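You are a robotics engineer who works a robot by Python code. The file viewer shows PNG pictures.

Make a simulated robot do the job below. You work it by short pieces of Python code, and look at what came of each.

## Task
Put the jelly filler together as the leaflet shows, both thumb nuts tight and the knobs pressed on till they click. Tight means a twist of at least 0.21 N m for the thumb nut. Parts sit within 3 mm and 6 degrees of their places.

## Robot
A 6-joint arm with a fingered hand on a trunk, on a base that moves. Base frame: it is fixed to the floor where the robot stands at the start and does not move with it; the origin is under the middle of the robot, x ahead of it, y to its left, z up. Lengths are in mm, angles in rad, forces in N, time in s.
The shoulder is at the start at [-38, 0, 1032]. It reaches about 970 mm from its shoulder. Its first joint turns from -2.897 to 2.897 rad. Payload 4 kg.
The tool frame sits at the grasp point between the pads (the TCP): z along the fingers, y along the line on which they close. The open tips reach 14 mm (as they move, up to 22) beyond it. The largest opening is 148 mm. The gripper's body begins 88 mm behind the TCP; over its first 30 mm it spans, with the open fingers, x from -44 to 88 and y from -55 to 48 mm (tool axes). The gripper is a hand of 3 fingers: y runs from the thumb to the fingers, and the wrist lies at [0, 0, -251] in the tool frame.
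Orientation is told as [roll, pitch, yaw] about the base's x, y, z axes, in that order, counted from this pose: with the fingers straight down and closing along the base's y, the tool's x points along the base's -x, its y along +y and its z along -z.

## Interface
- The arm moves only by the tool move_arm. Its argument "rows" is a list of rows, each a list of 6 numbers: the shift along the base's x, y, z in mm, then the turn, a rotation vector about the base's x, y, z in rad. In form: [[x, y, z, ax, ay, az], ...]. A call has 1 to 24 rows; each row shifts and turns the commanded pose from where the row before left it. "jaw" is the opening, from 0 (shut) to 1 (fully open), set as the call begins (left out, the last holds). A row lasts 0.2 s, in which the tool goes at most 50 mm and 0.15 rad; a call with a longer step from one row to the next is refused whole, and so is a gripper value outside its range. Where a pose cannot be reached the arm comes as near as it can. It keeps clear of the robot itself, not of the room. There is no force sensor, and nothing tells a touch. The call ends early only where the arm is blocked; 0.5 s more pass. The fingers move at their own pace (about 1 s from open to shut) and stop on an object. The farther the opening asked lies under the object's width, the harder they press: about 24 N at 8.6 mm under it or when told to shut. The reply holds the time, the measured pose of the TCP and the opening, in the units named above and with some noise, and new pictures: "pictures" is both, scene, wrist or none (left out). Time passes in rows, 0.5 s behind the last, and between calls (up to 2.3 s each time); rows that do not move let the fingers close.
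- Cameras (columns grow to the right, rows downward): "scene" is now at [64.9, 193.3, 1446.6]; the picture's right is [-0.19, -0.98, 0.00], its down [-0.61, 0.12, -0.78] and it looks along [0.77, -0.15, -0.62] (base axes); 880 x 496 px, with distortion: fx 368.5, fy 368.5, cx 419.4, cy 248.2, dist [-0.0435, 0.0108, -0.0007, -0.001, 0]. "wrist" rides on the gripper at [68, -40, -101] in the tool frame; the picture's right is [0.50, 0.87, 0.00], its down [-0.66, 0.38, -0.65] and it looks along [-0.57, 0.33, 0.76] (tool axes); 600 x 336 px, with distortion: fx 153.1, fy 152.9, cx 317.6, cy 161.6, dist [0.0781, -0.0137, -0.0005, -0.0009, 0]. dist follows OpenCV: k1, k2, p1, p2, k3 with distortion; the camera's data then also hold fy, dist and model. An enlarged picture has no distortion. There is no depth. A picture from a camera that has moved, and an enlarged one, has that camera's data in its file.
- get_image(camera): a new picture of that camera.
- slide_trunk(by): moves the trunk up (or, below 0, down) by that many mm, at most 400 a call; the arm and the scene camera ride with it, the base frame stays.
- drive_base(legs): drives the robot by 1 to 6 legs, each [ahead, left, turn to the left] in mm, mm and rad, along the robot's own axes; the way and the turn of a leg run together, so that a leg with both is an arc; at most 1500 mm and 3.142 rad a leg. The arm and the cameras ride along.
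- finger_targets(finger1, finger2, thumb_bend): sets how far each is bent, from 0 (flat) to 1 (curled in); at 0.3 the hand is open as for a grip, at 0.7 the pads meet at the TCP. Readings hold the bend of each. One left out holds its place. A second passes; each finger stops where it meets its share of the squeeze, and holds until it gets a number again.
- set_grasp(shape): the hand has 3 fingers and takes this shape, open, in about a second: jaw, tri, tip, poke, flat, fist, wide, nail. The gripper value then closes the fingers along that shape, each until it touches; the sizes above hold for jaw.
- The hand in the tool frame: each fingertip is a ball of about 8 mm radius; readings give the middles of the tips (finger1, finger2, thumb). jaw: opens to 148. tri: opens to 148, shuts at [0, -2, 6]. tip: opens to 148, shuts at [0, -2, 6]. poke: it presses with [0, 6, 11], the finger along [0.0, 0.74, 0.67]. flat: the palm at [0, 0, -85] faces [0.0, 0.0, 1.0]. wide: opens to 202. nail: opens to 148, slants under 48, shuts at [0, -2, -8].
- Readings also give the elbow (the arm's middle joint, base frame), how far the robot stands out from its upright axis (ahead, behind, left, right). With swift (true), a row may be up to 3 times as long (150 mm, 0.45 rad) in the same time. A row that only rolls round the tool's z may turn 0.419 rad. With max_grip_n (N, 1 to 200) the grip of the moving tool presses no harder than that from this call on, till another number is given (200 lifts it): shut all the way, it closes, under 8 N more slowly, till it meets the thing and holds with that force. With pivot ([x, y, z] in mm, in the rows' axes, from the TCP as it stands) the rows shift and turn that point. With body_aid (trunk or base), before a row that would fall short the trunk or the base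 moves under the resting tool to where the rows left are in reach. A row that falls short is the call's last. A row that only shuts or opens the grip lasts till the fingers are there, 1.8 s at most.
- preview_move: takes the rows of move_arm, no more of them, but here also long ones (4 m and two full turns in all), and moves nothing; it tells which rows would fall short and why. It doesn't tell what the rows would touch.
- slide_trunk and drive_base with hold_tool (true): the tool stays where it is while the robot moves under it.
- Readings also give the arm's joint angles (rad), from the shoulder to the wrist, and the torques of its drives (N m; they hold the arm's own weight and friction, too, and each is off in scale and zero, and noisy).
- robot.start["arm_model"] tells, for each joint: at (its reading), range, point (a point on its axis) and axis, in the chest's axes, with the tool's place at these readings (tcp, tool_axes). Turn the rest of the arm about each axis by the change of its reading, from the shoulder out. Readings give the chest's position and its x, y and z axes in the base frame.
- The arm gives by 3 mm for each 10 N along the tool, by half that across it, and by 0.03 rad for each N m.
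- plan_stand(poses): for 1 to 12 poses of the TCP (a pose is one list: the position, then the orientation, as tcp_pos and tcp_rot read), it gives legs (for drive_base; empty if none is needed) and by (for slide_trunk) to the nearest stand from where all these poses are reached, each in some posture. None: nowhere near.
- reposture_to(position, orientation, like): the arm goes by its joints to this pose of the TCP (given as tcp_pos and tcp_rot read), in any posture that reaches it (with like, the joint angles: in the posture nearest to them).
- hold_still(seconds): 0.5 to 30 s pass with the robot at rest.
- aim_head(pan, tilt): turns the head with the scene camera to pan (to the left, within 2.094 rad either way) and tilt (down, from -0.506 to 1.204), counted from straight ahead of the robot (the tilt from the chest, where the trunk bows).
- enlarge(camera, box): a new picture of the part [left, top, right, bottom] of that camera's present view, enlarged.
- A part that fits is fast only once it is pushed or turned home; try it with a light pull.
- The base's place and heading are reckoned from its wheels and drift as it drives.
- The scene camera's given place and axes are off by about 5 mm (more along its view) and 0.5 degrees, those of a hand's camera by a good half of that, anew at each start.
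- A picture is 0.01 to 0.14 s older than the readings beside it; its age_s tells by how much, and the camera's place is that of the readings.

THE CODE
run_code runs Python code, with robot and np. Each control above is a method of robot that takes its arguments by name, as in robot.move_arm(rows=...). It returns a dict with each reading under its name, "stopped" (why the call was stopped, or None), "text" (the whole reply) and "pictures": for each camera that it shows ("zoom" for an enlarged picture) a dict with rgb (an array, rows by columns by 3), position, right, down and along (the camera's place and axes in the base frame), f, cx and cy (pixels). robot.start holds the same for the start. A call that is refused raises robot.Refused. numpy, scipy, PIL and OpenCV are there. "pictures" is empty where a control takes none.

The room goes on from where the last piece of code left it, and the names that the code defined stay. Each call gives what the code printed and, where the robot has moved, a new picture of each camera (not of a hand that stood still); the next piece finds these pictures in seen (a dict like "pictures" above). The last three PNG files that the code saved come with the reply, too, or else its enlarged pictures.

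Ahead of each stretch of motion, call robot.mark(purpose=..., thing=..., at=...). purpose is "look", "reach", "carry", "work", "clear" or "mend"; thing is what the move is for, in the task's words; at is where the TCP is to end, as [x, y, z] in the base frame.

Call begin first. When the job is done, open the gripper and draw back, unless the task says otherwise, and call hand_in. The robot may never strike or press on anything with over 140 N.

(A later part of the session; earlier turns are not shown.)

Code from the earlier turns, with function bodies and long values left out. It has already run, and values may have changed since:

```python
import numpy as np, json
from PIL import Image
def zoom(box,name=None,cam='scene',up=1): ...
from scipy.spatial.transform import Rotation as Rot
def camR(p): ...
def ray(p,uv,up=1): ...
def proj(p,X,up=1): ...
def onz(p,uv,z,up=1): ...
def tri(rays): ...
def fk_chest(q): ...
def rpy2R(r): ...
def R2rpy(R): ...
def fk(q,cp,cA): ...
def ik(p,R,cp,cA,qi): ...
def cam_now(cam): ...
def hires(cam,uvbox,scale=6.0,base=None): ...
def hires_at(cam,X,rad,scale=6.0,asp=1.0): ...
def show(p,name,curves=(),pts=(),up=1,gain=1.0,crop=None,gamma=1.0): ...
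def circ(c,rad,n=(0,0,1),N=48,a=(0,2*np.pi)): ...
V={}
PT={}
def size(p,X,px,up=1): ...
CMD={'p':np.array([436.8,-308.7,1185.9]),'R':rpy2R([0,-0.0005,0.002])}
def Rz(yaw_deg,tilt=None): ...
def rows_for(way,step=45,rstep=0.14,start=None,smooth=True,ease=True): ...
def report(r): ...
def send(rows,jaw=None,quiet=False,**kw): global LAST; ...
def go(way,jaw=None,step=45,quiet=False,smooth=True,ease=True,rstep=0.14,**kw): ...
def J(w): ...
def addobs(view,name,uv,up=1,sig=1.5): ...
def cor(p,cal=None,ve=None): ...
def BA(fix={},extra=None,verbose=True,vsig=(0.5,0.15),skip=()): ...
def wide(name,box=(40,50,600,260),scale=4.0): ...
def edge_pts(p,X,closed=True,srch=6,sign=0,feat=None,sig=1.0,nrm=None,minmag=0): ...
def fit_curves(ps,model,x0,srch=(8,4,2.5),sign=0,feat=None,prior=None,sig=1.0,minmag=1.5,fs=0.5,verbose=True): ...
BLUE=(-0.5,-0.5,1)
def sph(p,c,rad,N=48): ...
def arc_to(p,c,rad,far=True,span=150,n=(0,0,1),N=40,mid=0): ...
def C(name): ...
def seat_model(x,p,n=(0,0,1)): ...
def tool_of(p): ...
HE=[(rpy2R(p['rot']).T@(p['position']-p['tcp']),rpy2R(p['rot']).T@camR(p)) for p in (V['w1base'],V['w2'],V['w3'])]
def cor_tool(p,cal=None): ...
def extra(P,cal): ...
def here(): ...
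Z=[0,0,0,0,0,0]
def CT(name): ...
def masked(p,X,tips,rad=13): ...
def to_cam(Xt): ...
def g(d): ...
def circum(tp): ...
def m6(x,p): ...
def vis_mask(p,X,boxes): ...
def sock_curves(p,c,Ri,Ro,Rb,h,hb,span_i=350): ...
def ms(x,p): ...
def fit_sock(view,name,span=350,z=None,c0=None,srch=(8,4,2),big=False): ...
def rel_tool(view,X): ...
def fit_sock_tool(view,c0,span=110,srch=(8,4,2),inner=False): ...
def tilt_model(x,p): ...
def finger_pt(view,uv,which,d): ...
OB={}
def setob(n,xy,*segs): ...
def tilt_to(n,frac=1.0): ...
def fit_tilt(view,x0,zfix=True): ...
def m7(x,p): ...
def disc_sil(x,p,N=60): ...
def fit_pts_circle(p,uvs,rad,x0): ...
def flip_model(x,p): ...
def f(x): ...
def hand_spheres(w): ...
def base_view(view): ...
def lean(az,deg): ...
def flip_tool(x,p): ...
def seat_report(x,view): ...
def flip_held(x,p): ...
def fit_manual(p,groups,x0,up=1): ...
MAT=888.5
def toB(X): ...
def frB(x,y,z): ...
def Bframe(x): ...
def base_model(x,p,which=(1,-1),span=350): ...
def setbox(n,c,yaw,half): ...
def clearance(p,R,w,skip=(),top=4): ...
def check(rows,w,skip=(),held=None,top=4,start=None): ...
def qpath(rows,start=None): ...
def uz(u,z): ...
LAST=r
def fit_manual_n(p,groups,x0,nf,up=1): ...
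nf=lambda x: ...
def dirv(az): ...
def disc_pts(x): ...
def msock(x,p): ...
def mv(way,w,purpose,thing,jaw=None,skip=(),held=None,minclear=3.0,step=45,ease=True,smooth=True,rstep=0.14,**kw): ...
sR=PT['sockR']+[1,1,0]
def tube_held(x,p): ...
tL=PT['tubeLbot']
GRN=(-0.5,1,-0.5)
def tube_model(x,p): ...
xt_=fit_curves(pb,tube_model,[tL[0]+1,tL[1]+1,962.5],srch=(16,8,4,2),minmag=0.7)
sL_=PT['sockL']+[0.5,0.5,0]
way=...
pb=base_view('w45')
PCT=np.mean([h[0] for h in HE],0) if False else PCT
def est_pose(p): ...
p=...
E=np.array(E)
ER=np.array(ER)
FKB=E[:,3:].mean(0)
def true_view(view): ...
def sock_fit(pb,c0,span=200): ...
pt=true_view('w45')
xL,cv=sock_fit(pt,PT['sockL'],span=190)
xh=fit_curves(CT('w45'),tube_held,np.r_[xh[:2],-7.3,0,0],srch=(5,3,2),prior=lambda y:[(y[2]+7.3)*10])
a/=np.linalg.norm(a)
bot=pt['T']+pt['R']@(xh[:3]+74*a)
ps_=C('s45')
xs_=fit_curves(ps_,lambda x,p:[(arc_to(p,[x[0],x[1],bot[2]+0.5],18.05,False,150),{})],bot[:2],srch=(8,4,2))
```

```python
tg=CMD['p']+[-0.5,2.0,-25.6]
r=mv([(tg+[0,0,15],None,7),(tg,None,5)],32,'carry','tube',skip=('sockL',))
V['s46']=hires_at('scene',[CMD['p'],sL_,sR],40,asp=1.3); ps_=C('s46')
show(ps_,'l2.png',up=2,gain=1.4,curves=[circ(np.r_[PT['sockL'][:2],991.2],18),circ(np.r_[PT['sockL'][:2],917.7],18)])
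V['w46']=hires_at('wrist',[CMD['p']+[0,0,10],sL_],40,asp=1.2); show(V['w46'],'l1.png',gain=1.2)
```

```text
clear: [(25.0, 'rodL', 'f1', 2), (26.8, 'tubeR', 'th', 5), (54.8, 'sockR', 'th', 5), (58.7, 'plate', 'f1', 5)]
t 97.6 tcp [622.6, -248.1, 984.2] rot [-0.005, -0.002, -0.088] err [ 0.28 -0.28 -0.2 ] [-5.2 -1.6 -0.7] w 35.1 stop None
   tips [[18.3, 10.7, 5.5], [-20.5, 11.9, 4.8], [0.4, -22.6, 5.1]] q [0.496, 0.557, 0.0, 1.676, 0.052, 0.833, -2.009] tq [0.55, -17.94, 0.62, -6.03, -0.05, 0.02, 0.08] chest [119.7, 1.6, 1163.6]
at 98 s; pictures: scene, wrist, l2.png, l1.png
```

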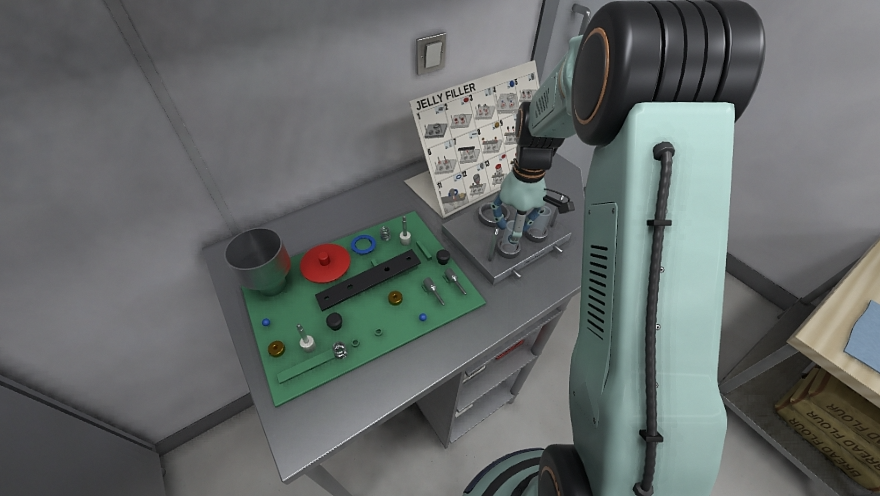

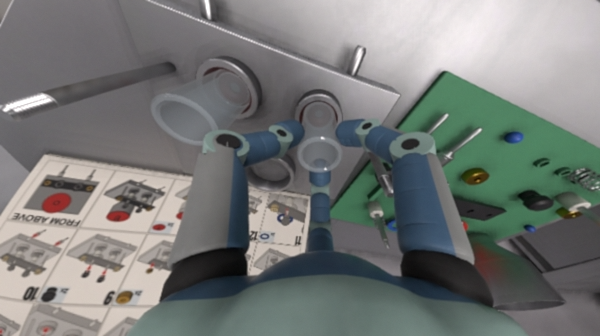

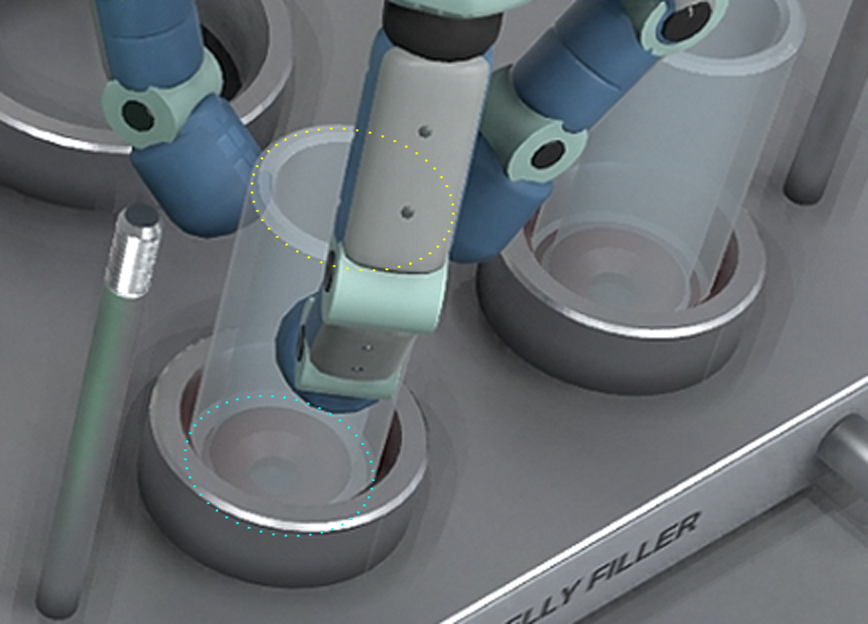

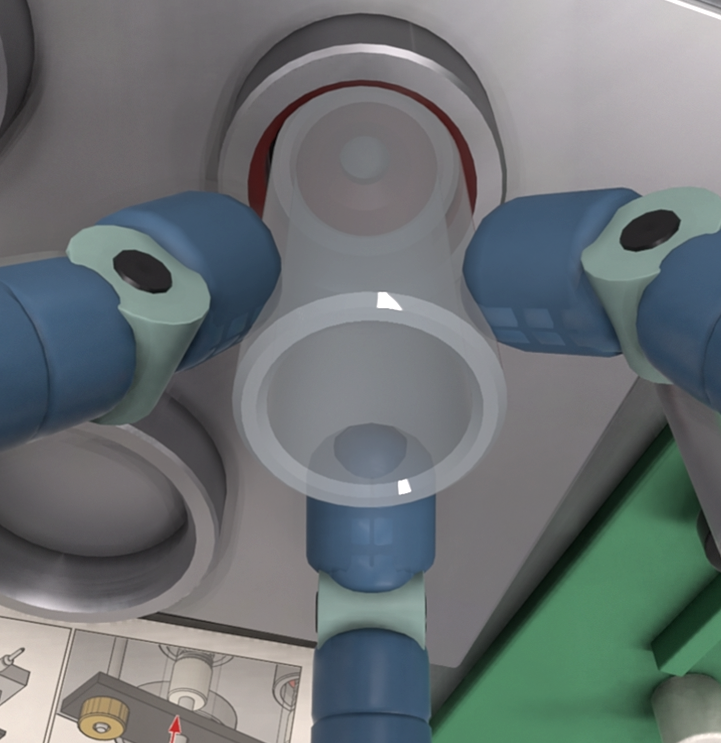

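```python
robot.mark(purpose='clear',thing='tube',at=(CMD['p']+[0,0,50]).tolist())
r=send([[0,-0.6,-1.2,0,0,0]],pictures='none',quiet=True)
r=send([Z],jaw=J(52),pictures='none',quiet=True)
setob('tubeL',PT['sockL'],(18,917,992))
r=mv([(CMD['p']+[0,0,30],None,25)],52,'clear','tube',ease=False,quiet=True) if False else None
bR=PT['ballR']
way=[(CMD['p']+[0,0,38],None,25),([610,-225,1050],Rz(-10)),([570,-100,1020],Rz(-30)),([bR[0],bR[1]-4,960],Rz(-45)),([bR[0],bR[1],928],Rz(-45),20)]
r=mv(way,52,'reach','ball')
V['w47']=hires_at('wrist',[bR],35,asp=1.3); pt=true_view('w47')
def ball_fit(p,c0,rad=None,zs=3):
    def m(x,p): return [(sph(p,x[:3],x[3]),{'feat':BLUE,'sign':-1})]
    return fit_curves(p,m,np.r_[c0,rad or 8],srch=(14,6,3,2),prior=lambda y:[(y[2]-y[3]-MAT)*zs])
xb_=ball_fit(pt,bR); print(xb_[:3]-pt['T'])
show(pt,'l1.png',curves=[sph(pt,xb_[:3],xb_[3])],gain=1.2)
V['s47']=hires_at('scene',[PT['sockL']+[0,0,30],PT['sockR']+[0,0,60]],45,asp=1.2); ps_=C('s47')
show(ps_,'l2.png',up=2,gain=1.4,curves=[circ(np.r_[PT[k][:2],991.3],18) for k in ('sockL','sockR')])
```

```text
clear: [(6.3, 'tubeL', 'th', 0), (16.3, 'rodL', 'f2', 3), (22.8, 'ballR', 'f2', 10), (22.9, 'tubeR', 'th', 0)]
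t 101.8 tcp [553.2, 2.8, 927.9] rot [0.001, -0.001, -0.779] err [ 0.96 -0.96 -0.1 ] [ 0.  -1.4  6.4] w 52.0 stop None
   tips [[29.8, 17.0, 6.2], [-29.2, 17.2, 6.0], [-0.2, -33.2, 4.7]] q [0.002, 0.415, 0.0, 2.173, 0.003, 0.464, -0.794] tq [-0.05, -13.82, 0.59, -4.61, 0.05, -0.04, 0.05] chest [119.6, 1.6, 1163.6]
  fit [553.28   4.09 896.43   7.93] n 48 / 48 med 0.11 inl 1.0
[ -0.2    1.76 -31.65]
at 102 s; pictures: scene, wrist, l1.png, l2.png
```

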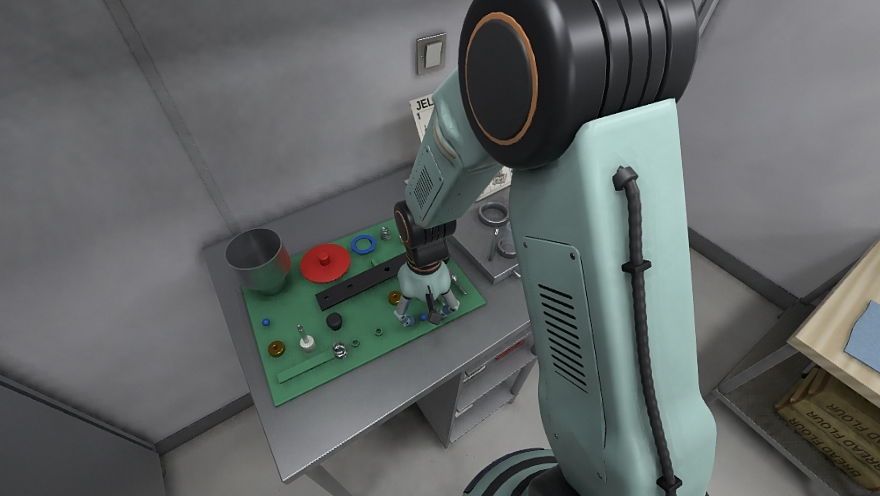

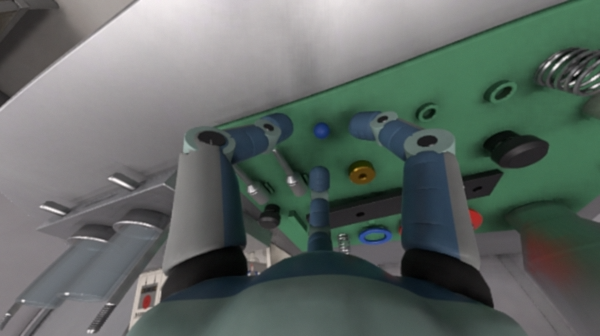

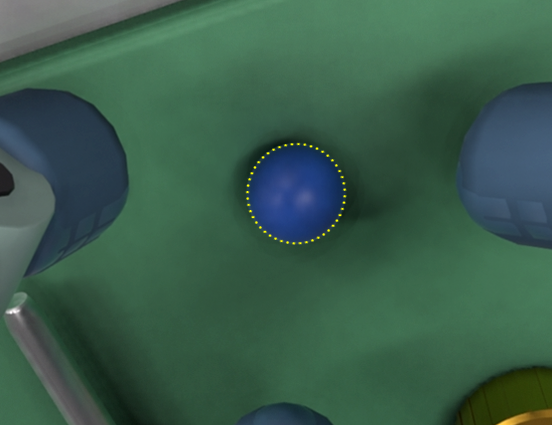

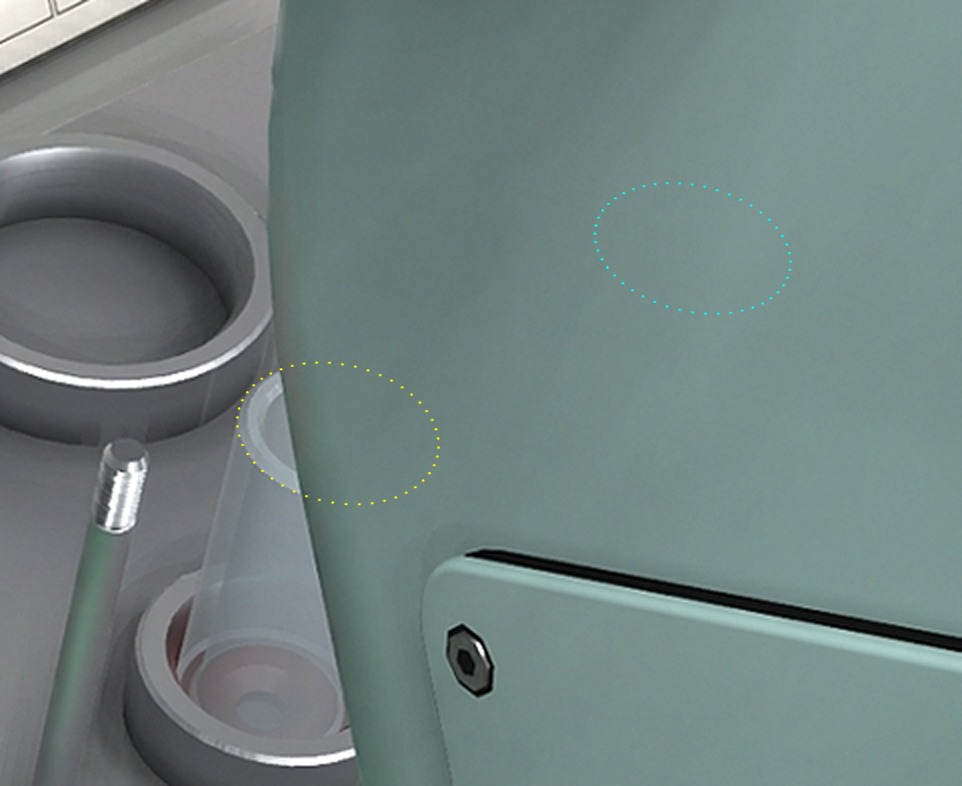

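```python
r=robot.get_image(camera='scene'); Image.fromarray(r['pictures']['scene']['rgb']).save('s.png')
p=wide('w_now'); show(p,'w.png',up=0.5)
```

```text
at 102 s; pictures: s.png, w.png
```

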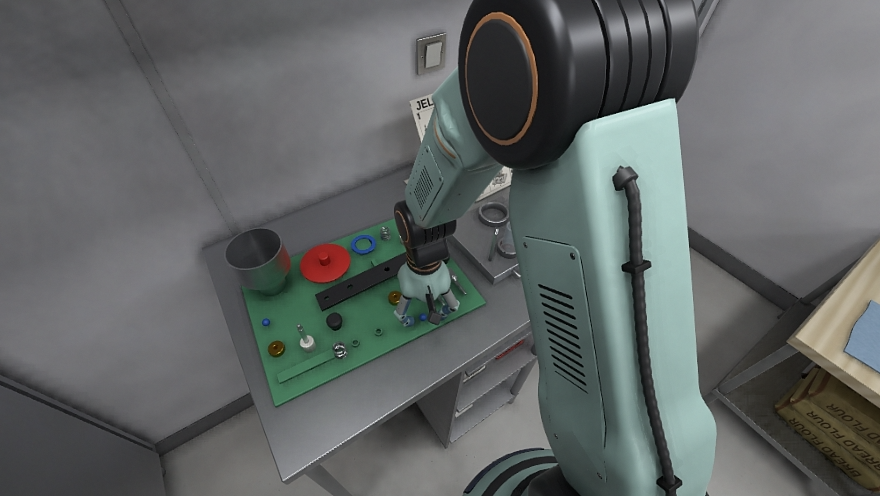

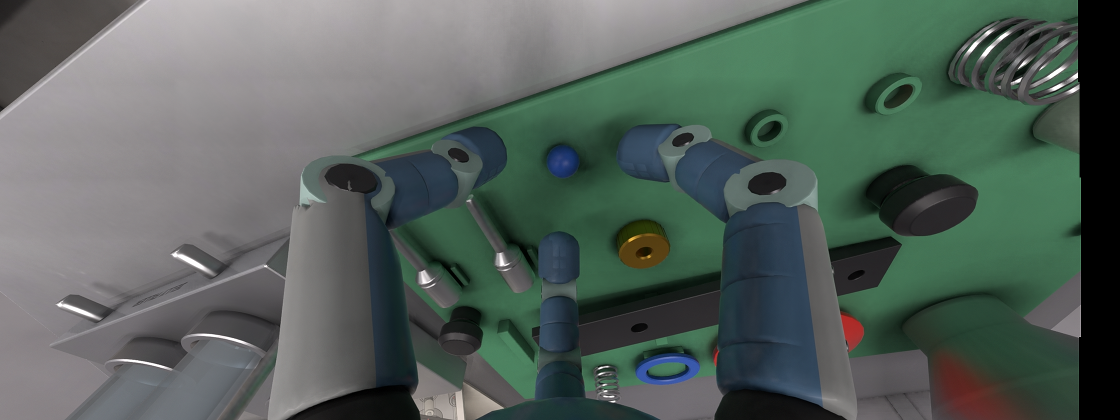

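```python
r=mv([([552.2,5.2,903.0],None,12)],30,'reach','ball',jaw=28,skip=('ballR','mat'),max_grip_n=4)
p=hires_at('wrist',[xb_[:3]],34,asp=1.3); V['bR1']=p; pb=true_view('bR1')
x=ball_fit(pb,xb_[:3]); print(x[:3]-pb['T'],pb['T'])
show(pb,'l1.png',[sph(pb,x[:3],x[3])],[pb['T']],up=1)
```

```text
clear: [(3.7, 'table', 'f1', 2), (27.9, 'nutR', 'f2', 2), (42.8, 'ringB', 'f1', 2), (87.4, 'ringA', 'f1', 2)]
t 102.8 tcp [552.1, 3.4, 904.8] rot [0.001, -0.001, -0.779] err [-0.1 -1.8  1.8] [ 0.  -1.4  6.4] w 28.2 stop None
   tips [[17.0, 9.6, 5.3], [-16.5, 9.4, 4.7], [-0.2, -19.7, 4.5]] q [-0.002, 0.475, 0.0, 2.175, 0.002, 0.405, -0.789] tq [-0.58, -13.82, 0.63, -4.08, -0.09, -0.09, 0.08] chest [119.5, 1.5, 1163.6]
  fit [553.24   3.85 896.48   7.98] n 48 / 48 med 0.23 inl 0.96
[ 0.41  0.55 -7.76] [552.83   3.3  904.25]
at 103 s; pictures: scene, wrist, l1.png
```

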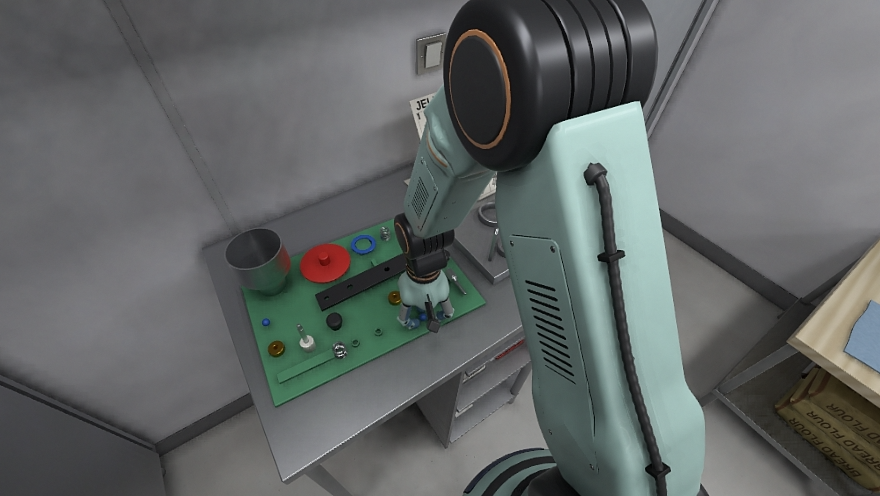

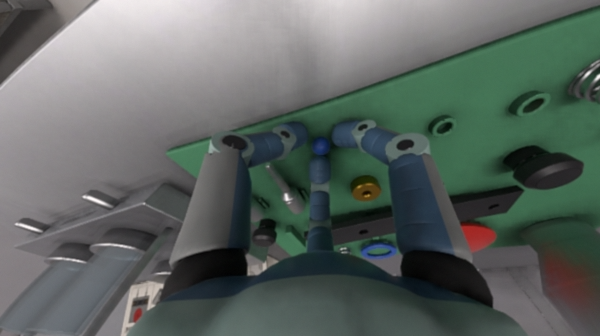

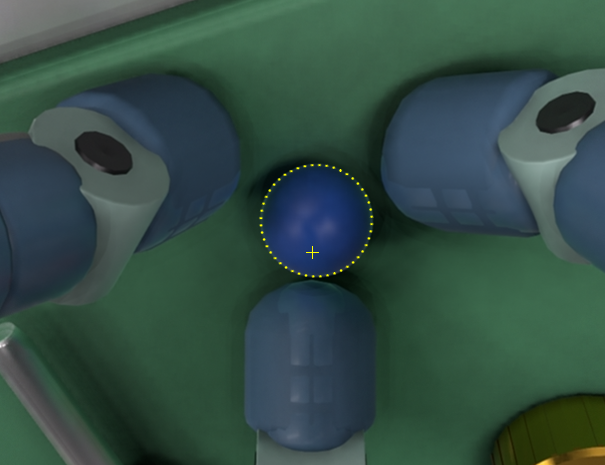

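```python
robot.mark(purpose='reach',thing='ball',at=list(map(float,CMD['p'])))
r=send([Z],jaw=J(8),pictures='none',max_grip_n=4)
print(circum(LAST['fingertips']))
p=hires_at('wrist',[xb_[:3]],34,asp=1.3); V['bR2']=p; pb=true_view('bR2')
x=ball_fit(pb,xb_[:3]); print(x[:3]-pb['T'],pb['T'])
show(pb,'l1.png',[sph(pb,x[:3],x[3])],[pb['T']],up=1)
```

```text
t 103.5 tcp [554.1, 3.6, 904.4] rot [0.001, -0.003, -0.779] err [ 1.9 -1.6  1.4] [-1.4 -2.8  6.4] w 11.7 stop None
   tips [[13.5, 7.9, 6.3], [-12.7, 8.2, 5.8], [0.8, -13.0, 5.1]] q [-0.002, 0.473, 0.0, 2.175, 0.002, 0.407, -0.789] tq [-0.15, -12.26, 0.45, -2.76, 0.01, -0.02, 0.04] chest [119.5, 1.6, 1163.6]
(array([0.33, 1.6 ]), np.float64(14.604267558415849))
  fit [554.53   5.02 896.45   7.95] n 34 / 48 med 0.25 inl 0.97
[ 1.11  1.45 -8.31] [553.42   3.57 904.76]
at 103 s; pictures: scene, wrist, l1.png
```

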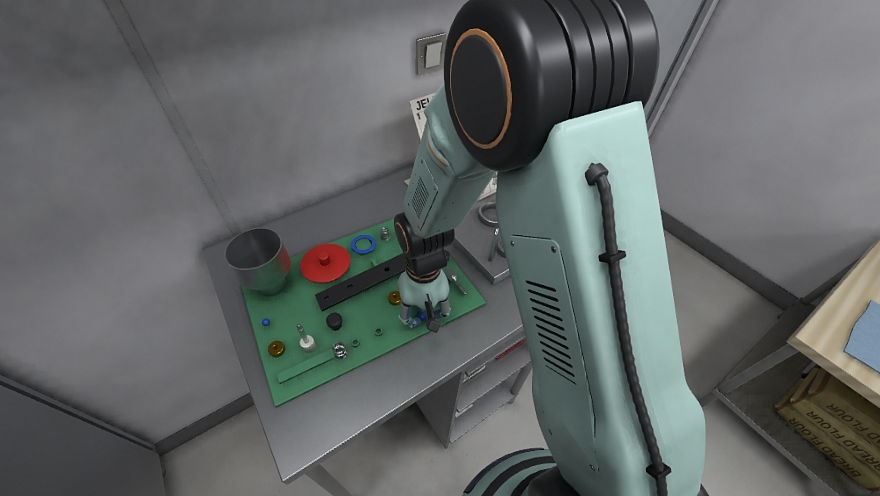

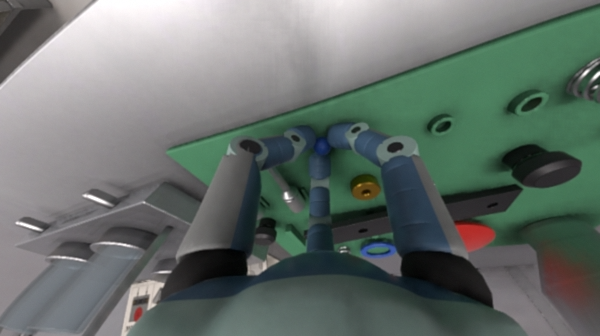

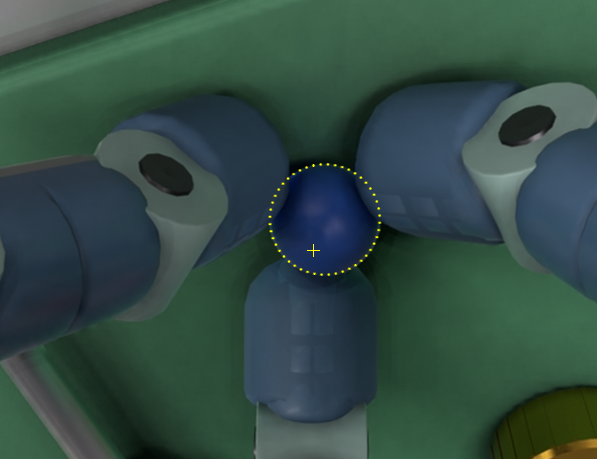

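```python
OB.pop('ballR',None)
r=mv([(CMD['p']+[0,0,8],None,6),(CMD['p']+[0,0,30],None,14)],12,'carry','ball',skip=('mat',),minclear=0)
print(circum(LAST['fingertips']))
T=np.array(LAST['tcp_pos'])
p=hires_at('wrist',[T+[0,0,-8]],34,asp=1.3); V['bR3']=p; pb=true_view('bR3')
def ball_held(pb,c0):
    def m(x,p): return [(sph(p,x[:3],7.97),{'feat':BLUE,'sign':-1})]
    return fit_curves(pb,m,c0,srch=(12,6,3,2),prior=lambda y:(y-c0)*0.3)
x=ball_held(pb,pb['T']+[1.1,1.4,-8.3]); print(x[:3]-pb['T'],pb['T'])
show(pb,'l1.png',[sph(pb,x[:3],8)],[pb['T']],up=1)
```

```text
clear: [(5.4, 'table', 'f1', 0), (32.1, 'nutR', 'f2', 0), (49.9, 'ringB', 'f1', 0), (92.8, 'ringA', 'f1', 0)]
t 104.5 tcp [551.9, 4.3, 932.6] rot [0.003, -0.001, -0.779] err [-0.3 -0.9 -0.4] [ 1.4 -2.8  6.4] w 13.8 stop None
   tips [[13.8, 7.4, 6.2], [-13.2, 6.8, 4.7], [-0.3, -13.3, 5.6]] q [-0.002, 0.401, 0.0, 2.178, 0.003, 0.475, -0.789] tq [-0.24, -13.01, 0.65, -4.72, -0.04, 0.08, 0.06] chest [119.5, 1.6, 1163.6]
(array([0.43, 1.36]), np.float64(14.674590974091752))
  fit [553.16   5.03 924.75] n 25 / 48 med 0.2 inl 0.96
[ 1.34  1.17 -8.13] [551.82   3.86 932.88]
at 105 s; pictures: scene, wrist, l1.png
```

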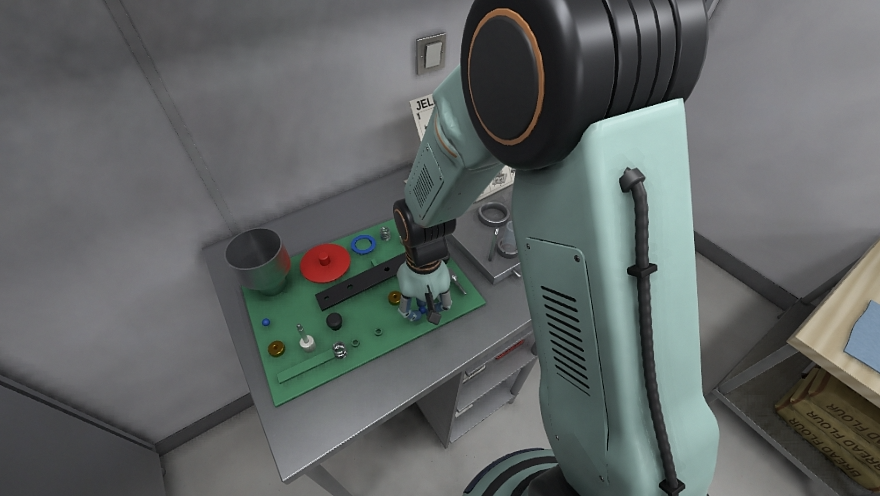

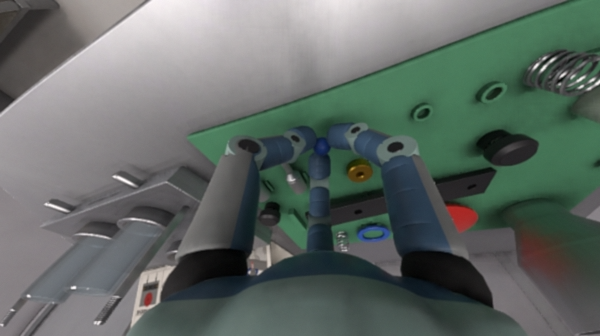

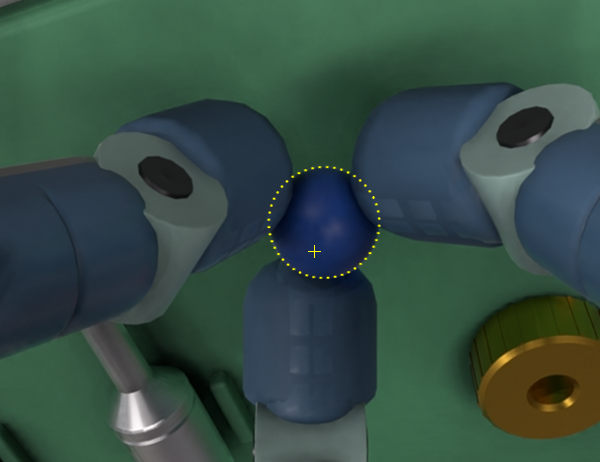

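```python
tg=np.array([634.6-1.2,-339.1-1.2,1010.0])
r=mv([([566,-50,1000],None,40),([592,-170,1046],None,45),([628,-315,1040],None,45),(tg+[0,0,16],None,25),(tg,None,12)],12,'carry','ball',held=(8,17),skip=('tubeR',),minclear=3)
T=np.array(LAST['tcp_pos'])
p=hires_at('wrist',[T+[0,0,-14]],40,asp=1.3); V['bR4']=p; pb=true_view('bR4')
x=ball_held(pb,pb['T']+[1.1,1.4,-8.3]); print(x[:3]-pb['T'],pb['T'])
show(pb,'l1.png',[sph(pb,x[:3],8),circ([634.6,-339.1,991.3],18),circ([634.6,-339.1,991.3],13.75)],[pb['T']],up=1)
```

```text
clear: [(9.2, 'rodL', 'held', 6), (29.8, 'tubeL', 'held', 8), (30.2, 'rodR', 'th', 11), (34.8, 'mat', 'f1', 0)]
t 107.4 tcp [632.2, -340.6, 1009.7] rot [0.001, 0.002, -0.789] err [-1.2 -0.3 -0.3] [ 2.1  0.7 -3.6] w 13.8 stop None
   tips [[13.8, 7.4, 6.2], [-13.2, 6.8, 4.7], [-0.3, -13.3, 5.6]] q [0.63, 0.665, 0.0, 1.398, 0.059, 1.012, -1.442] tq [0.76, -19.09, 0.34, -6.7, -0.13, -0.06, 0.06] chest [119.7, 1.7, 1163.6]
  fit [ 634.32 -339.7  1000.57] n 30 / 48 med 0.27 inl 0.87
[ 2.26  1.22 -9.22] [ 632.07 -340.92 1009.79]
at 107 s; pictures: scene, wrist, l1.png
```

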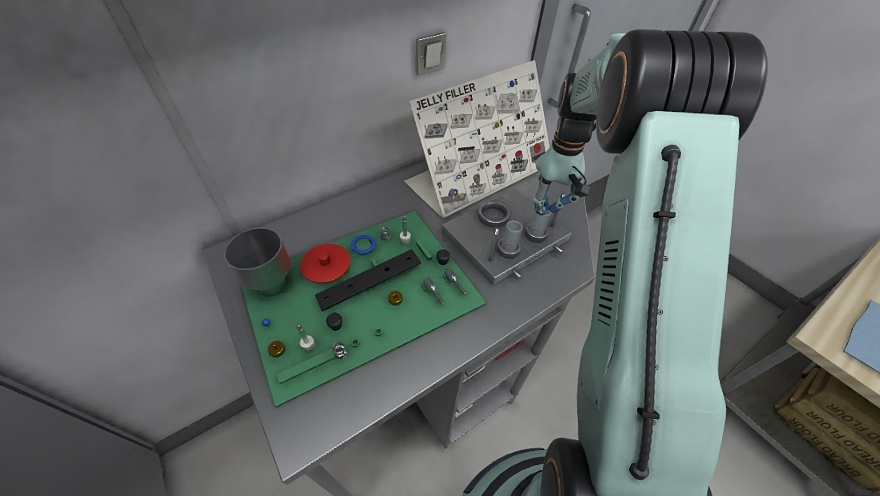

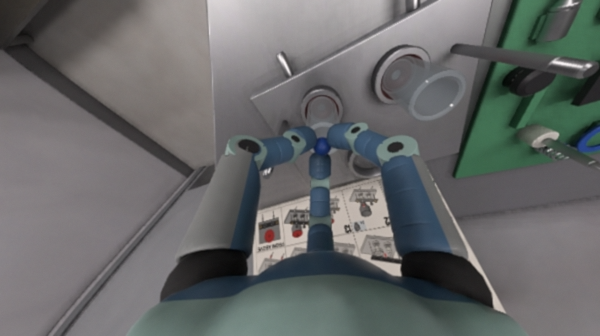

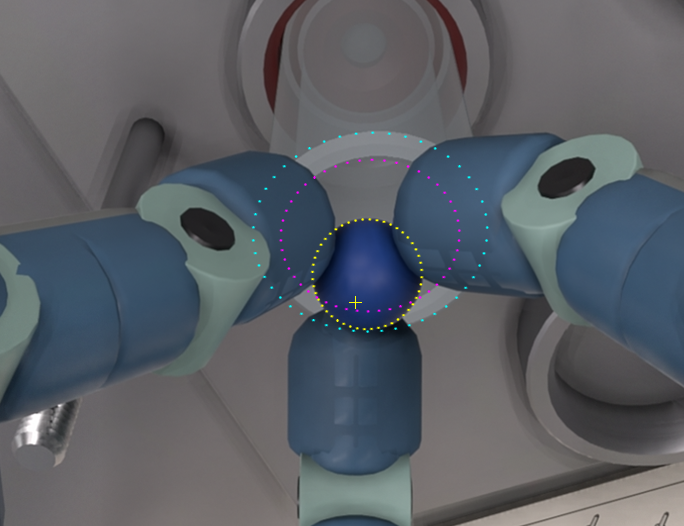

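```python
robot.mark(purpose='clear',thing='ball',at=list(map(float,CMD['p'])))
r=send([Z],jaw=J(28),pictures='none')
p=hires_at('wrist',[[634.6,-339.1,991],[634.6,-339.1,920]],30,asp=1.3); V['bR5']=p; pb=true_view('bR5')
show(pb,'l1.png',[circ([634.6,-339.1,991.3],18)],[pb['T']],up=1)
p=hires_at('scene',[PT['ballL'],PT['nutL'],PT['pistL'],PT['sprL']],45); V['s_bL']=p; pc=C('s_bL')
x=ball_fit(pc,np.r_[PT['ballL'][:2],896.5]); xbL=x
show(pc,'l2.png',[sph(pc,x[:3],x[3])],[],up=1.5)
```

```text
t 108.4 tcp [632.1, -340.8, 1009.5] rot [0.001, 0.002, -0.789] err [-1.3 -0.5 -0.5] [ 2.1  0.7 -3.6] w 28.8 stop None
   tips [[19.3, 11.1, 6.0], [-18.9, 11.0, 5.9], [0.0, -20.6, 5.5]] q [0.63, 0.663, 0.0, 1.4, 0.059, 1.011, -1.442] tq [0.72, -19.16, 0.69, -6.8, -0.06, 0.0, 0.08] chest [119.7, 1.6, 1163.6]
  fit [678.64 301.98 896.23   7.73] n 48 / 48 med 0.1 inl 1.0
at 108 s; pictures: scene, wrist, l1.png, l2.png
```

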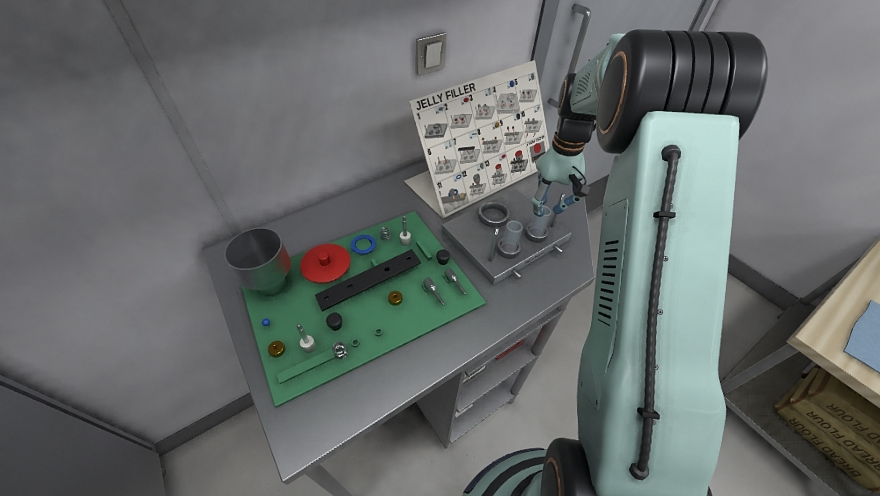

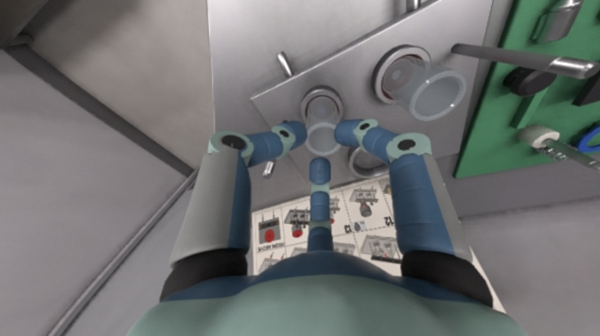

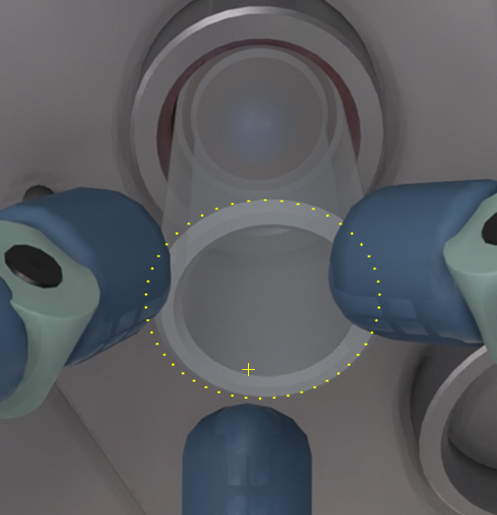

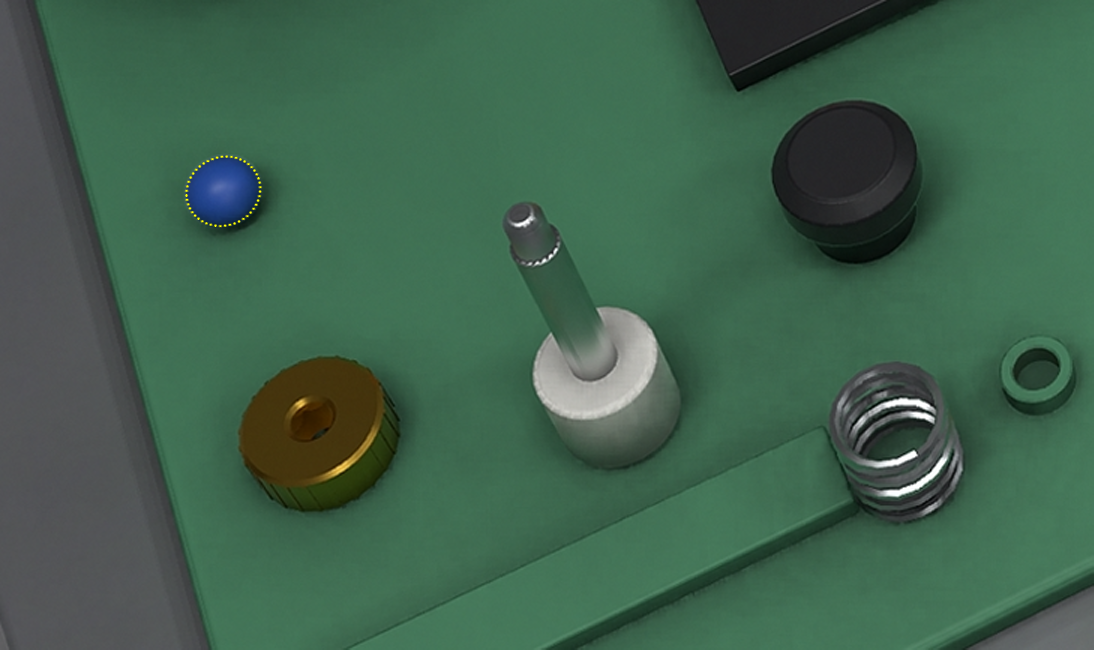

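```python
bL=np.array([677.8,301.8,896.5])
res=[]
for psi in range(-180,60,10):
    for tl in (0,4,7,10):
        R=Rz(psi,lean(164,tl)) if tl else Rz(psi)
        c=clearance(bL+[0,0,8],R,28,skip=('ballL','mat','table'),top=2)
        res.append((psi,tl,c))
for psi in range(-180,60,10): print(psi,[ (tl,c[0]) for ps,tl,c in res if ps==psi])
p=hires_at('scene',[[777.7,274,1011],[777.7,274,890]],70); V['s_hop']=p; pc=C('s_hop')
show(pc,'l2.png',[circ([777.7,274,1011],56),circ([777.7,274,889],31),circ([777.7,274,934],56)],[],up=1)
```

```text
-180 [(0, (-13.9, 'hopper', 'f1')), (4, (-10.9, 'hopper', 'f1')), (7, (-8.5, 'hopper', 'f1')), (10, (-5.9, 'hopper', 'f1'))]
-170 [(0, (-17.0, 'hopper', 'f1')), (4, (-13.9, 'hopper', 'f1')), (7, (-11.4, 'hopper', 'f1')), (10, (-8.7, 'hopper', 'f1'))]
-160 [(0, (-16.8, 'hopper', 'f1')), (4, (-13.7, 'hopper', 'f1')), (7, (-11.2, 'hopper', 'f1')), (10, (-8.6, 'hopper', 'f1'))]
-150 [(0, (-13.5, 'hopper', 'f1')), (4, (-10.4, 'hopper', 'f1')), (7, (-8.0, 'hopper', 'f1')), (10, (-5.5, 'hopper', 'f1'))]
-140 [(0, (-7.5, 'hopper', 'f1')), (4, (-4.6, 'hopper', 'f1')), (7, (-2.3, 'hopper', 'f1')), (10, (0.1, 'hopper', 'f1'))]
-130 [(0, (-4.1, 'hopper', 'palm')), (4, (2.9, 'hopper', 'f1')), (7, (5.2, 'hopper', 'f1')), (10, (7.5, 'hopper', 'f1'))]
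-120 [(0, (-2.8, 'hopper', 'palm')), (4, (4.5, 'hopper', 'palm')), (7, (10.0, 'hopper', 'palm')), (10, (15.5, 'hopper', 'palm'))]
-110 [(0, (-4.2, 'hopper', 'palm')), (4, (3.1, 'hopper', 'palm')), (7, (8.6, 'hopper', 'palm')), (10, (14.2, 'hopper', 'palm'))]
-100 [(0, (-4.1, 'hopper', 'palm')), (4, (3.1, 'hopper', 'palm')), (7, (8.7, 'hopper', 'palm')), (10, (12.0, 'nutL', 'th'))]
-90 [(0, (-2.8, 'hopper', 'palm')), (4, (4.5, 'hopper', 'palm')), (7, (10.0, 'hopper', 'palm')), (10, (9.7, 'nutL', 'th'))]
-80 [(0, (-4.2, 'hopper', 'palm')), (4, (2.1, 'hopper', 'f2')), (7, (4.3, 'hopper', 'f2')), (10, (6.7, 'hopper', 'f2'))]
-70 [(0, (-8.2, 'hopper', 'f2')), (4, (-5.3, 'hopper', 'f2')), (7, (-3.0, 'hopper', 'f2')), (10, (-0.5, 'hopper', 'f2'))]
-60 [(0, (-13.9, 'hopper', 'f2')), (4, (-10.9, 'hopper', 'f2')), (7, (-8.5, 'hopper', 'f2')), (10, (-5.9, 'hopper', 'f2'))]
-50 [(0, (-17.0, 'hopper', 'f2')), (4, (-13.9, 'hopper', 'f2')), (7, (-11.4, 'hopper', 'f2')), (10, (-8.7, 'hopper', 'f2'))]
-40 [(0, (-16.8, 'hopper', 'f2')), (4, (-13.7, 'hopper', 'f2')), (7, (-11.2, 'hopper', 'f2')), (10, (-8.6, 'hopper', 'f2'))]
-30 [(0, (-13.5, 'hopper', 'f2')), (4, (-10.4, 'hopper', 'f2')), (7, (-8.0, 'hopper', 'f2')), (10, (-5.5, 'hopper', 'f2'))]
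-20 [(0, (-7.5, 'hopper', 'f2')), (4, (-4.6, 'hopper', 'f2')), (7, (-2.3, 'hopper', 'f2')), (10, (0.1, 'hopper', 'f2'))]
-10 [(0, (-4.1, 'hopper', 'palm')), (4, (2.9, 'hopper', 'f2')), (7, (5.2, 'hopper', 'f2')), (10, (7.5, 'hopper', 'f2'))]
0 [(0, (-2.8, 'hopper', 'palm')), (4, (4.5, 'hopper', 'palm')), (7, (10.0, 'hopper', 'palm')), (10, (15.5, 'hopper', 'palm'))]
10 [(0, (-4.2, 'hopper', 'palm')), (4, (3.1, 'hopper', 'palm')), (7, (8.6, 'hopper', 'palm')), (10, (12.3, 'nutL', 'f1'))]
20 [(0, (-4.1, 'hopper', 'palm')), (4, (3.1, 'hopper', 'palm')), (7, (8.6, 'nutL', 'f1')), (10, (7.3, 'nutL', 'f1'))]
30 [(0, (-2.8, 'hopper', 'palm')), (4, (4.5, 'hopper', 'palm')), (7, (5.6, 'nutL', 'f1')), (10, (4.3, 'nutL', 'f1'))]
40 [(0, (-4.2, 'hopper', 'palm')), (4, (2.1, 'hopper', 'th')), (7, (4.3, 'hopper', 'th')), (10, (3.8, 'nutL', 'f1'))]
50 [(0, (-8.2, 'hopper', 'th')), (4, (-5.3, 'hopper', 'th')), (7, (-3.0, 'hopper', 'th')), (10, (-0.5, 'hopper', 'th'))]
at 108 s; pictures: l2.png
```

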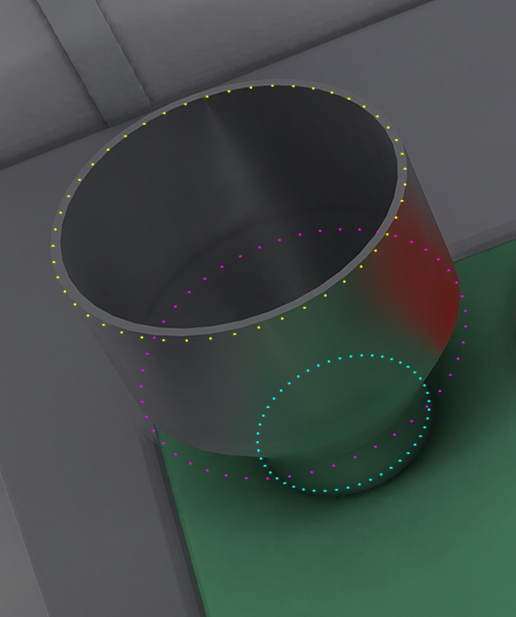

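```python
setob('hopper',[777.7,274.1],(31,889,915),(45,915,935),(56,935,1014))
Rb=Rz(3,lean(164,5)); ax=-Rb[:,2]
g=bL+ax*8
way=[([631,-330,1040],None,30),([622,-190,1050],Rz(-35),48),([645,215,1030],Rb,48),(g+ax*75+[-3,0,0],Rb,40),(g+ax*26,Rb,25)]
rows=rows_for(way); print(len(rows)); print(np.round(qpath(rows)[[0,-1]],2))
r=mv(way,34,'reach','ball',jaw=34,skip=('ballL',),minclear=4)
p=hires_at('wrist',[bL],34,asp=1.3); V['bL0']=p; pb=true_view('bL0')
x=ball_fit(pb,bL); xb_=x; print(x[:3]-pb['T'],pb['T'], (x[:3]-pb['T'])@pb['R'])
show(pb,'l1.png',[sph(pb,x[:3],x[3])],[pb['T']],up=1)
```

```text
19
[[ 0.62  0.63  1.41  0.06  1.03 -1.43  0.  ]
 [-0.55  0.77  1.44 -0.15  0.8  -0.97  0.  ]]
clear: [(8.6, 'tubeR', 'f2', 0), (16.1, 'rodL', 'f1', 3), (16.5, 'hopper', 'palm', 18), (25.3, 'mat', 'f1', 18)]
t 112.5 tcp [673.9, 301.4, 930.9] rot [-0.027, -0.084, 0.055] err [-1.05 -1.22  0.53] [ 1.5 -1.4  1.6] w 33.6 stop None
   tips [[21.9, 13.3, 6.4], [-21.9, 11.4, 6.1], [-0.3, -24.6, 5.4]] q [-0.546, 0.77, 0.0, 1.452, -0.152, 0.791, -0.977] tq [-1.01, -20.71, 0.5, -6.32, -0.11, -0.13, 0.05] chest [119.7, 1.7, 1163.6]
  fit [678.55 300.86 896.44   7.94] n 48 / 48 med 0.12 inl 1.0
[  3.56  -0.54 -34.26] [674.99 301.4  930.7 ] [-0.63  0.2  34.45]
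at 113 s; pictures: scene, wrist, l1.png
```

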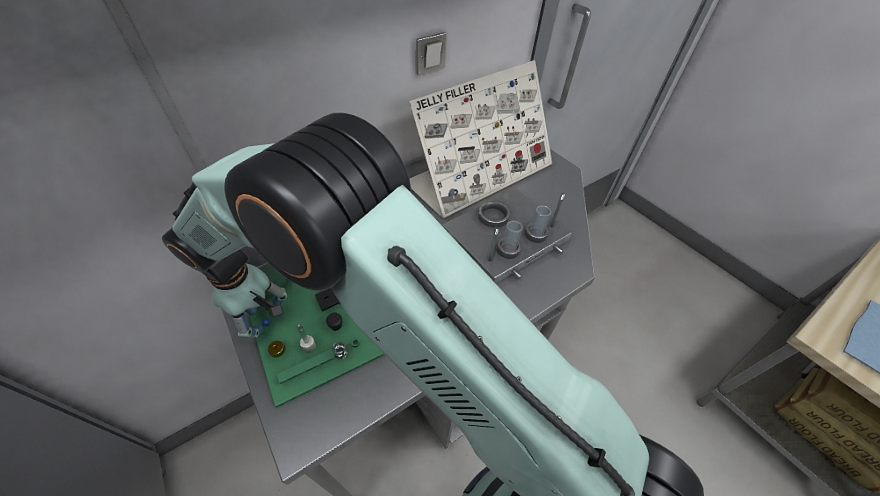

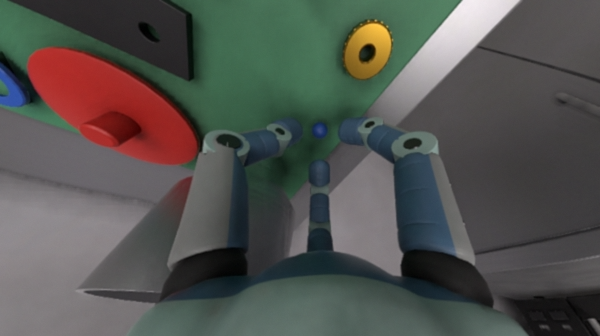

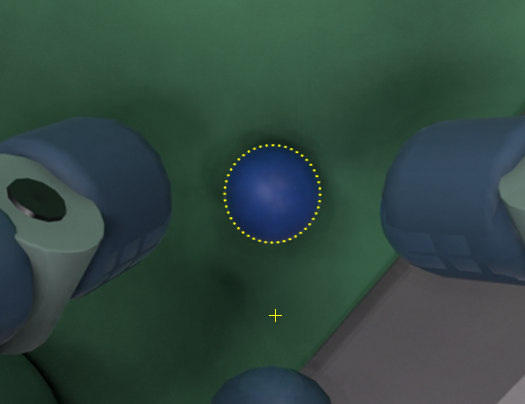

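```python
d=pb['R']@(np.array([-0.63,0.2,34.45])-np.array([0.2,0.8,7.0]))
r=mv([(CMD['p']+d,None,12)],28,'reach','ball',jaw=27,skip=('ballL','mat'),minclear=0,max_grip_n=4)
r=send([Z],jaw=J(8),pictures='none',max_grip_n=4)
print(circum(LAST['fingertips']))
p=hires_at('wrist',[xb_[:3]],34,asp=1.3); V['bL2']=p; pb=true_view('bL2')
x=ball_fit(pb,xb_[:3]); print(x[:3]-pb['T'],pb['T'],(x[:3]-pb['T'])@pb['R'])
show(pb,'l1.png',[sph(pb,x[:3],x[3])],[pb['T']],up=1)
```

```text
clear: [(1.8, 'table', 'f1', 2), (5.3, 'hopper', 'palm', 2), (17.6, 'nutL', 'f1', 2), (18.9, 'pistL', 'cam', 2)]
t 113.6 tcp [678.1, 300.0, 904.4] rot [-0.027, -0.084, 0.055] err [-0.06 -1.45  1.29] [ 1.5 -1.4  1.6] w 26.4 stop None
   tips [[16.3, 8.8, 3.9], [-15.6, 9.1, 5.7], [0.4, -18.9, 5.3]] q [-0.539, 0.819, 0.0, 1.443, -0.155, 0.749, -0.977] tq [-0.61, -18.51, 0.34, -5.33, -0.23, -0.18, 0.05] chest [119.3, 1.5, 1163.6]
t 114.5 tcp [679.0, 299.7, 905.6] rot [-0.026, -0.083, 0.055] err [ 0.84 -1.75  2.49] [ 2.5 -0.4  1.7] w 10.8 stop None
   tips [[13.0, 7.0, 5.3], [-12.6, 8.1, 6.5], [0.2, -13.2, 6.6]] q [-0.539, 0.817, 0.0, 1.443, -0.154, 0.752, -0.979] tq [-0.07, -17.65, 0.59, -5.22, -0.36, -0.26, 0.08] chest [119.1, 1.0, 1163.3]
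(array([-0.08,  1.13]), np.float64(14.33289568665708))
  fit [679.77 300.92 896.44   7.94] n 30 / 48 med 0.21 inl 0.9
[ 0.84  0.72 -8.92] [678.93 300.19 905.36] [-0.13  0.9   8.95]
at 114 s; pictures: scene, wrist, l1.png
```

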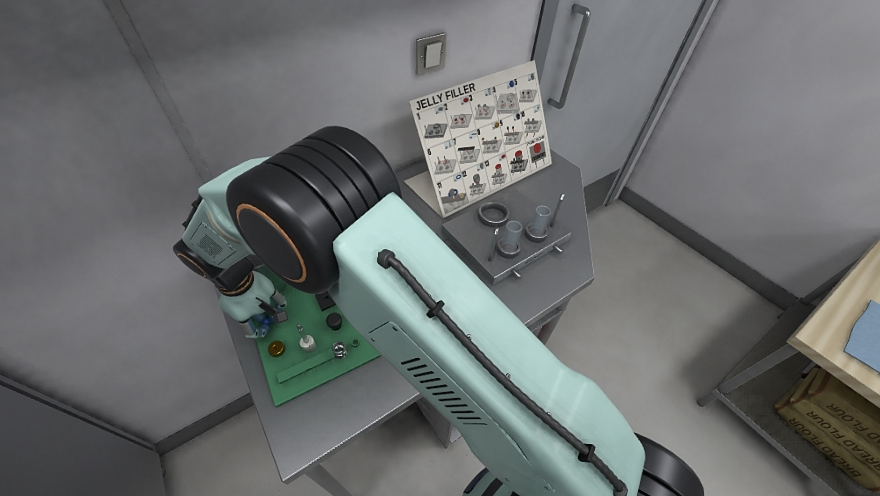

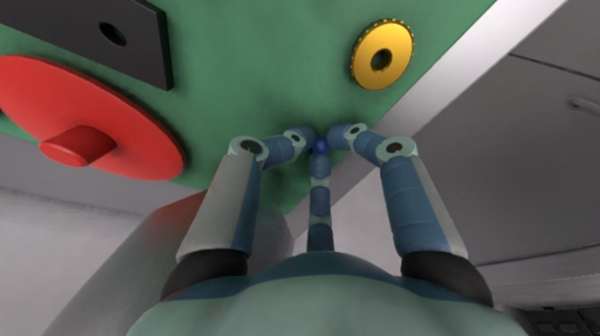

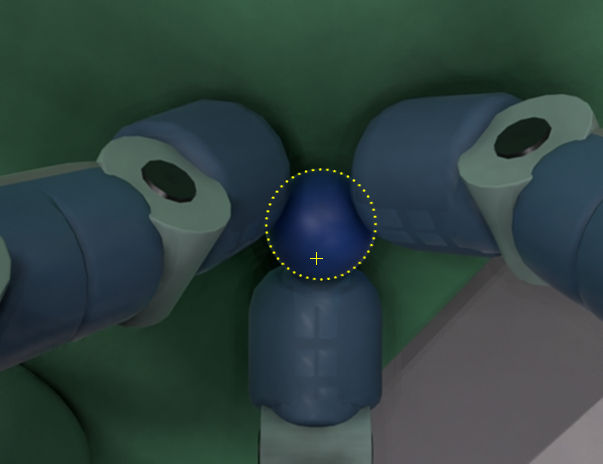

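```python
OB.pop('ballL',None)
r=mv([(CMD['p']+ax*9,None,6),(CMD['p']+ax*30,None,14)],12,'carry','ball',skip=('mat',),minclear=0)
print(circum(LAST['fingertips']))
T=np.array(LAST['tcp_pos'])
p=hires_at('wrist',[T+[0,0,-8]],34,asp=1.3); V['bL3']=p; pb=true_view('bL3')
x=ball_held(pb,pb['T']+pb['R']@[0,1,9]); print(x[:3]-pb['T'],pb['T'],(x[:3]-pb['T'])@pb['R'])
show(pb,'l1.png',[sph(pb,x[:3],8)],[pb['T']],up=1)
```

```text
clear: [(4.2, 'table', 'f1', 0), (5.5, 'hopper', 'palm', 0), (20.4, 'pistL', 'cam', 0), (21.7, 'nutL', 'f1', 0)]
t 115.5 tcp [677.3, 299.9, 932.1] rot [-0.026, -0.084, 0.056] err [ 1.66 -2.27 -0.9 ] [ 2.5 -1.4  2.7] w 14.3 stop None
   tips [[13.0, 7.0, 5.3], [-11.7, 6.9, 5.8], [0.2, -13.2, 6.6]] q [-0.543, 0.766, 0.0, 1.452, -0.15, 0.792, -0.983] tq [-1.48, -19.47, 0.69, -6.5, -0.13, 0.03, 0.09] chest [119.6, 0.9, 1163.3]
(array([0.68, 0.65]), np.float64(13.862302652960235))
  fit [677.92 300.79 924.24] n 31 / 48 med 0.12 inl 0.97
[ 0.91  0.94 -8.43] [677.   299.85 932.67] [-0.24  1.11  8.45]
at 116 s; pictures: scene, wrist, l1.png
```

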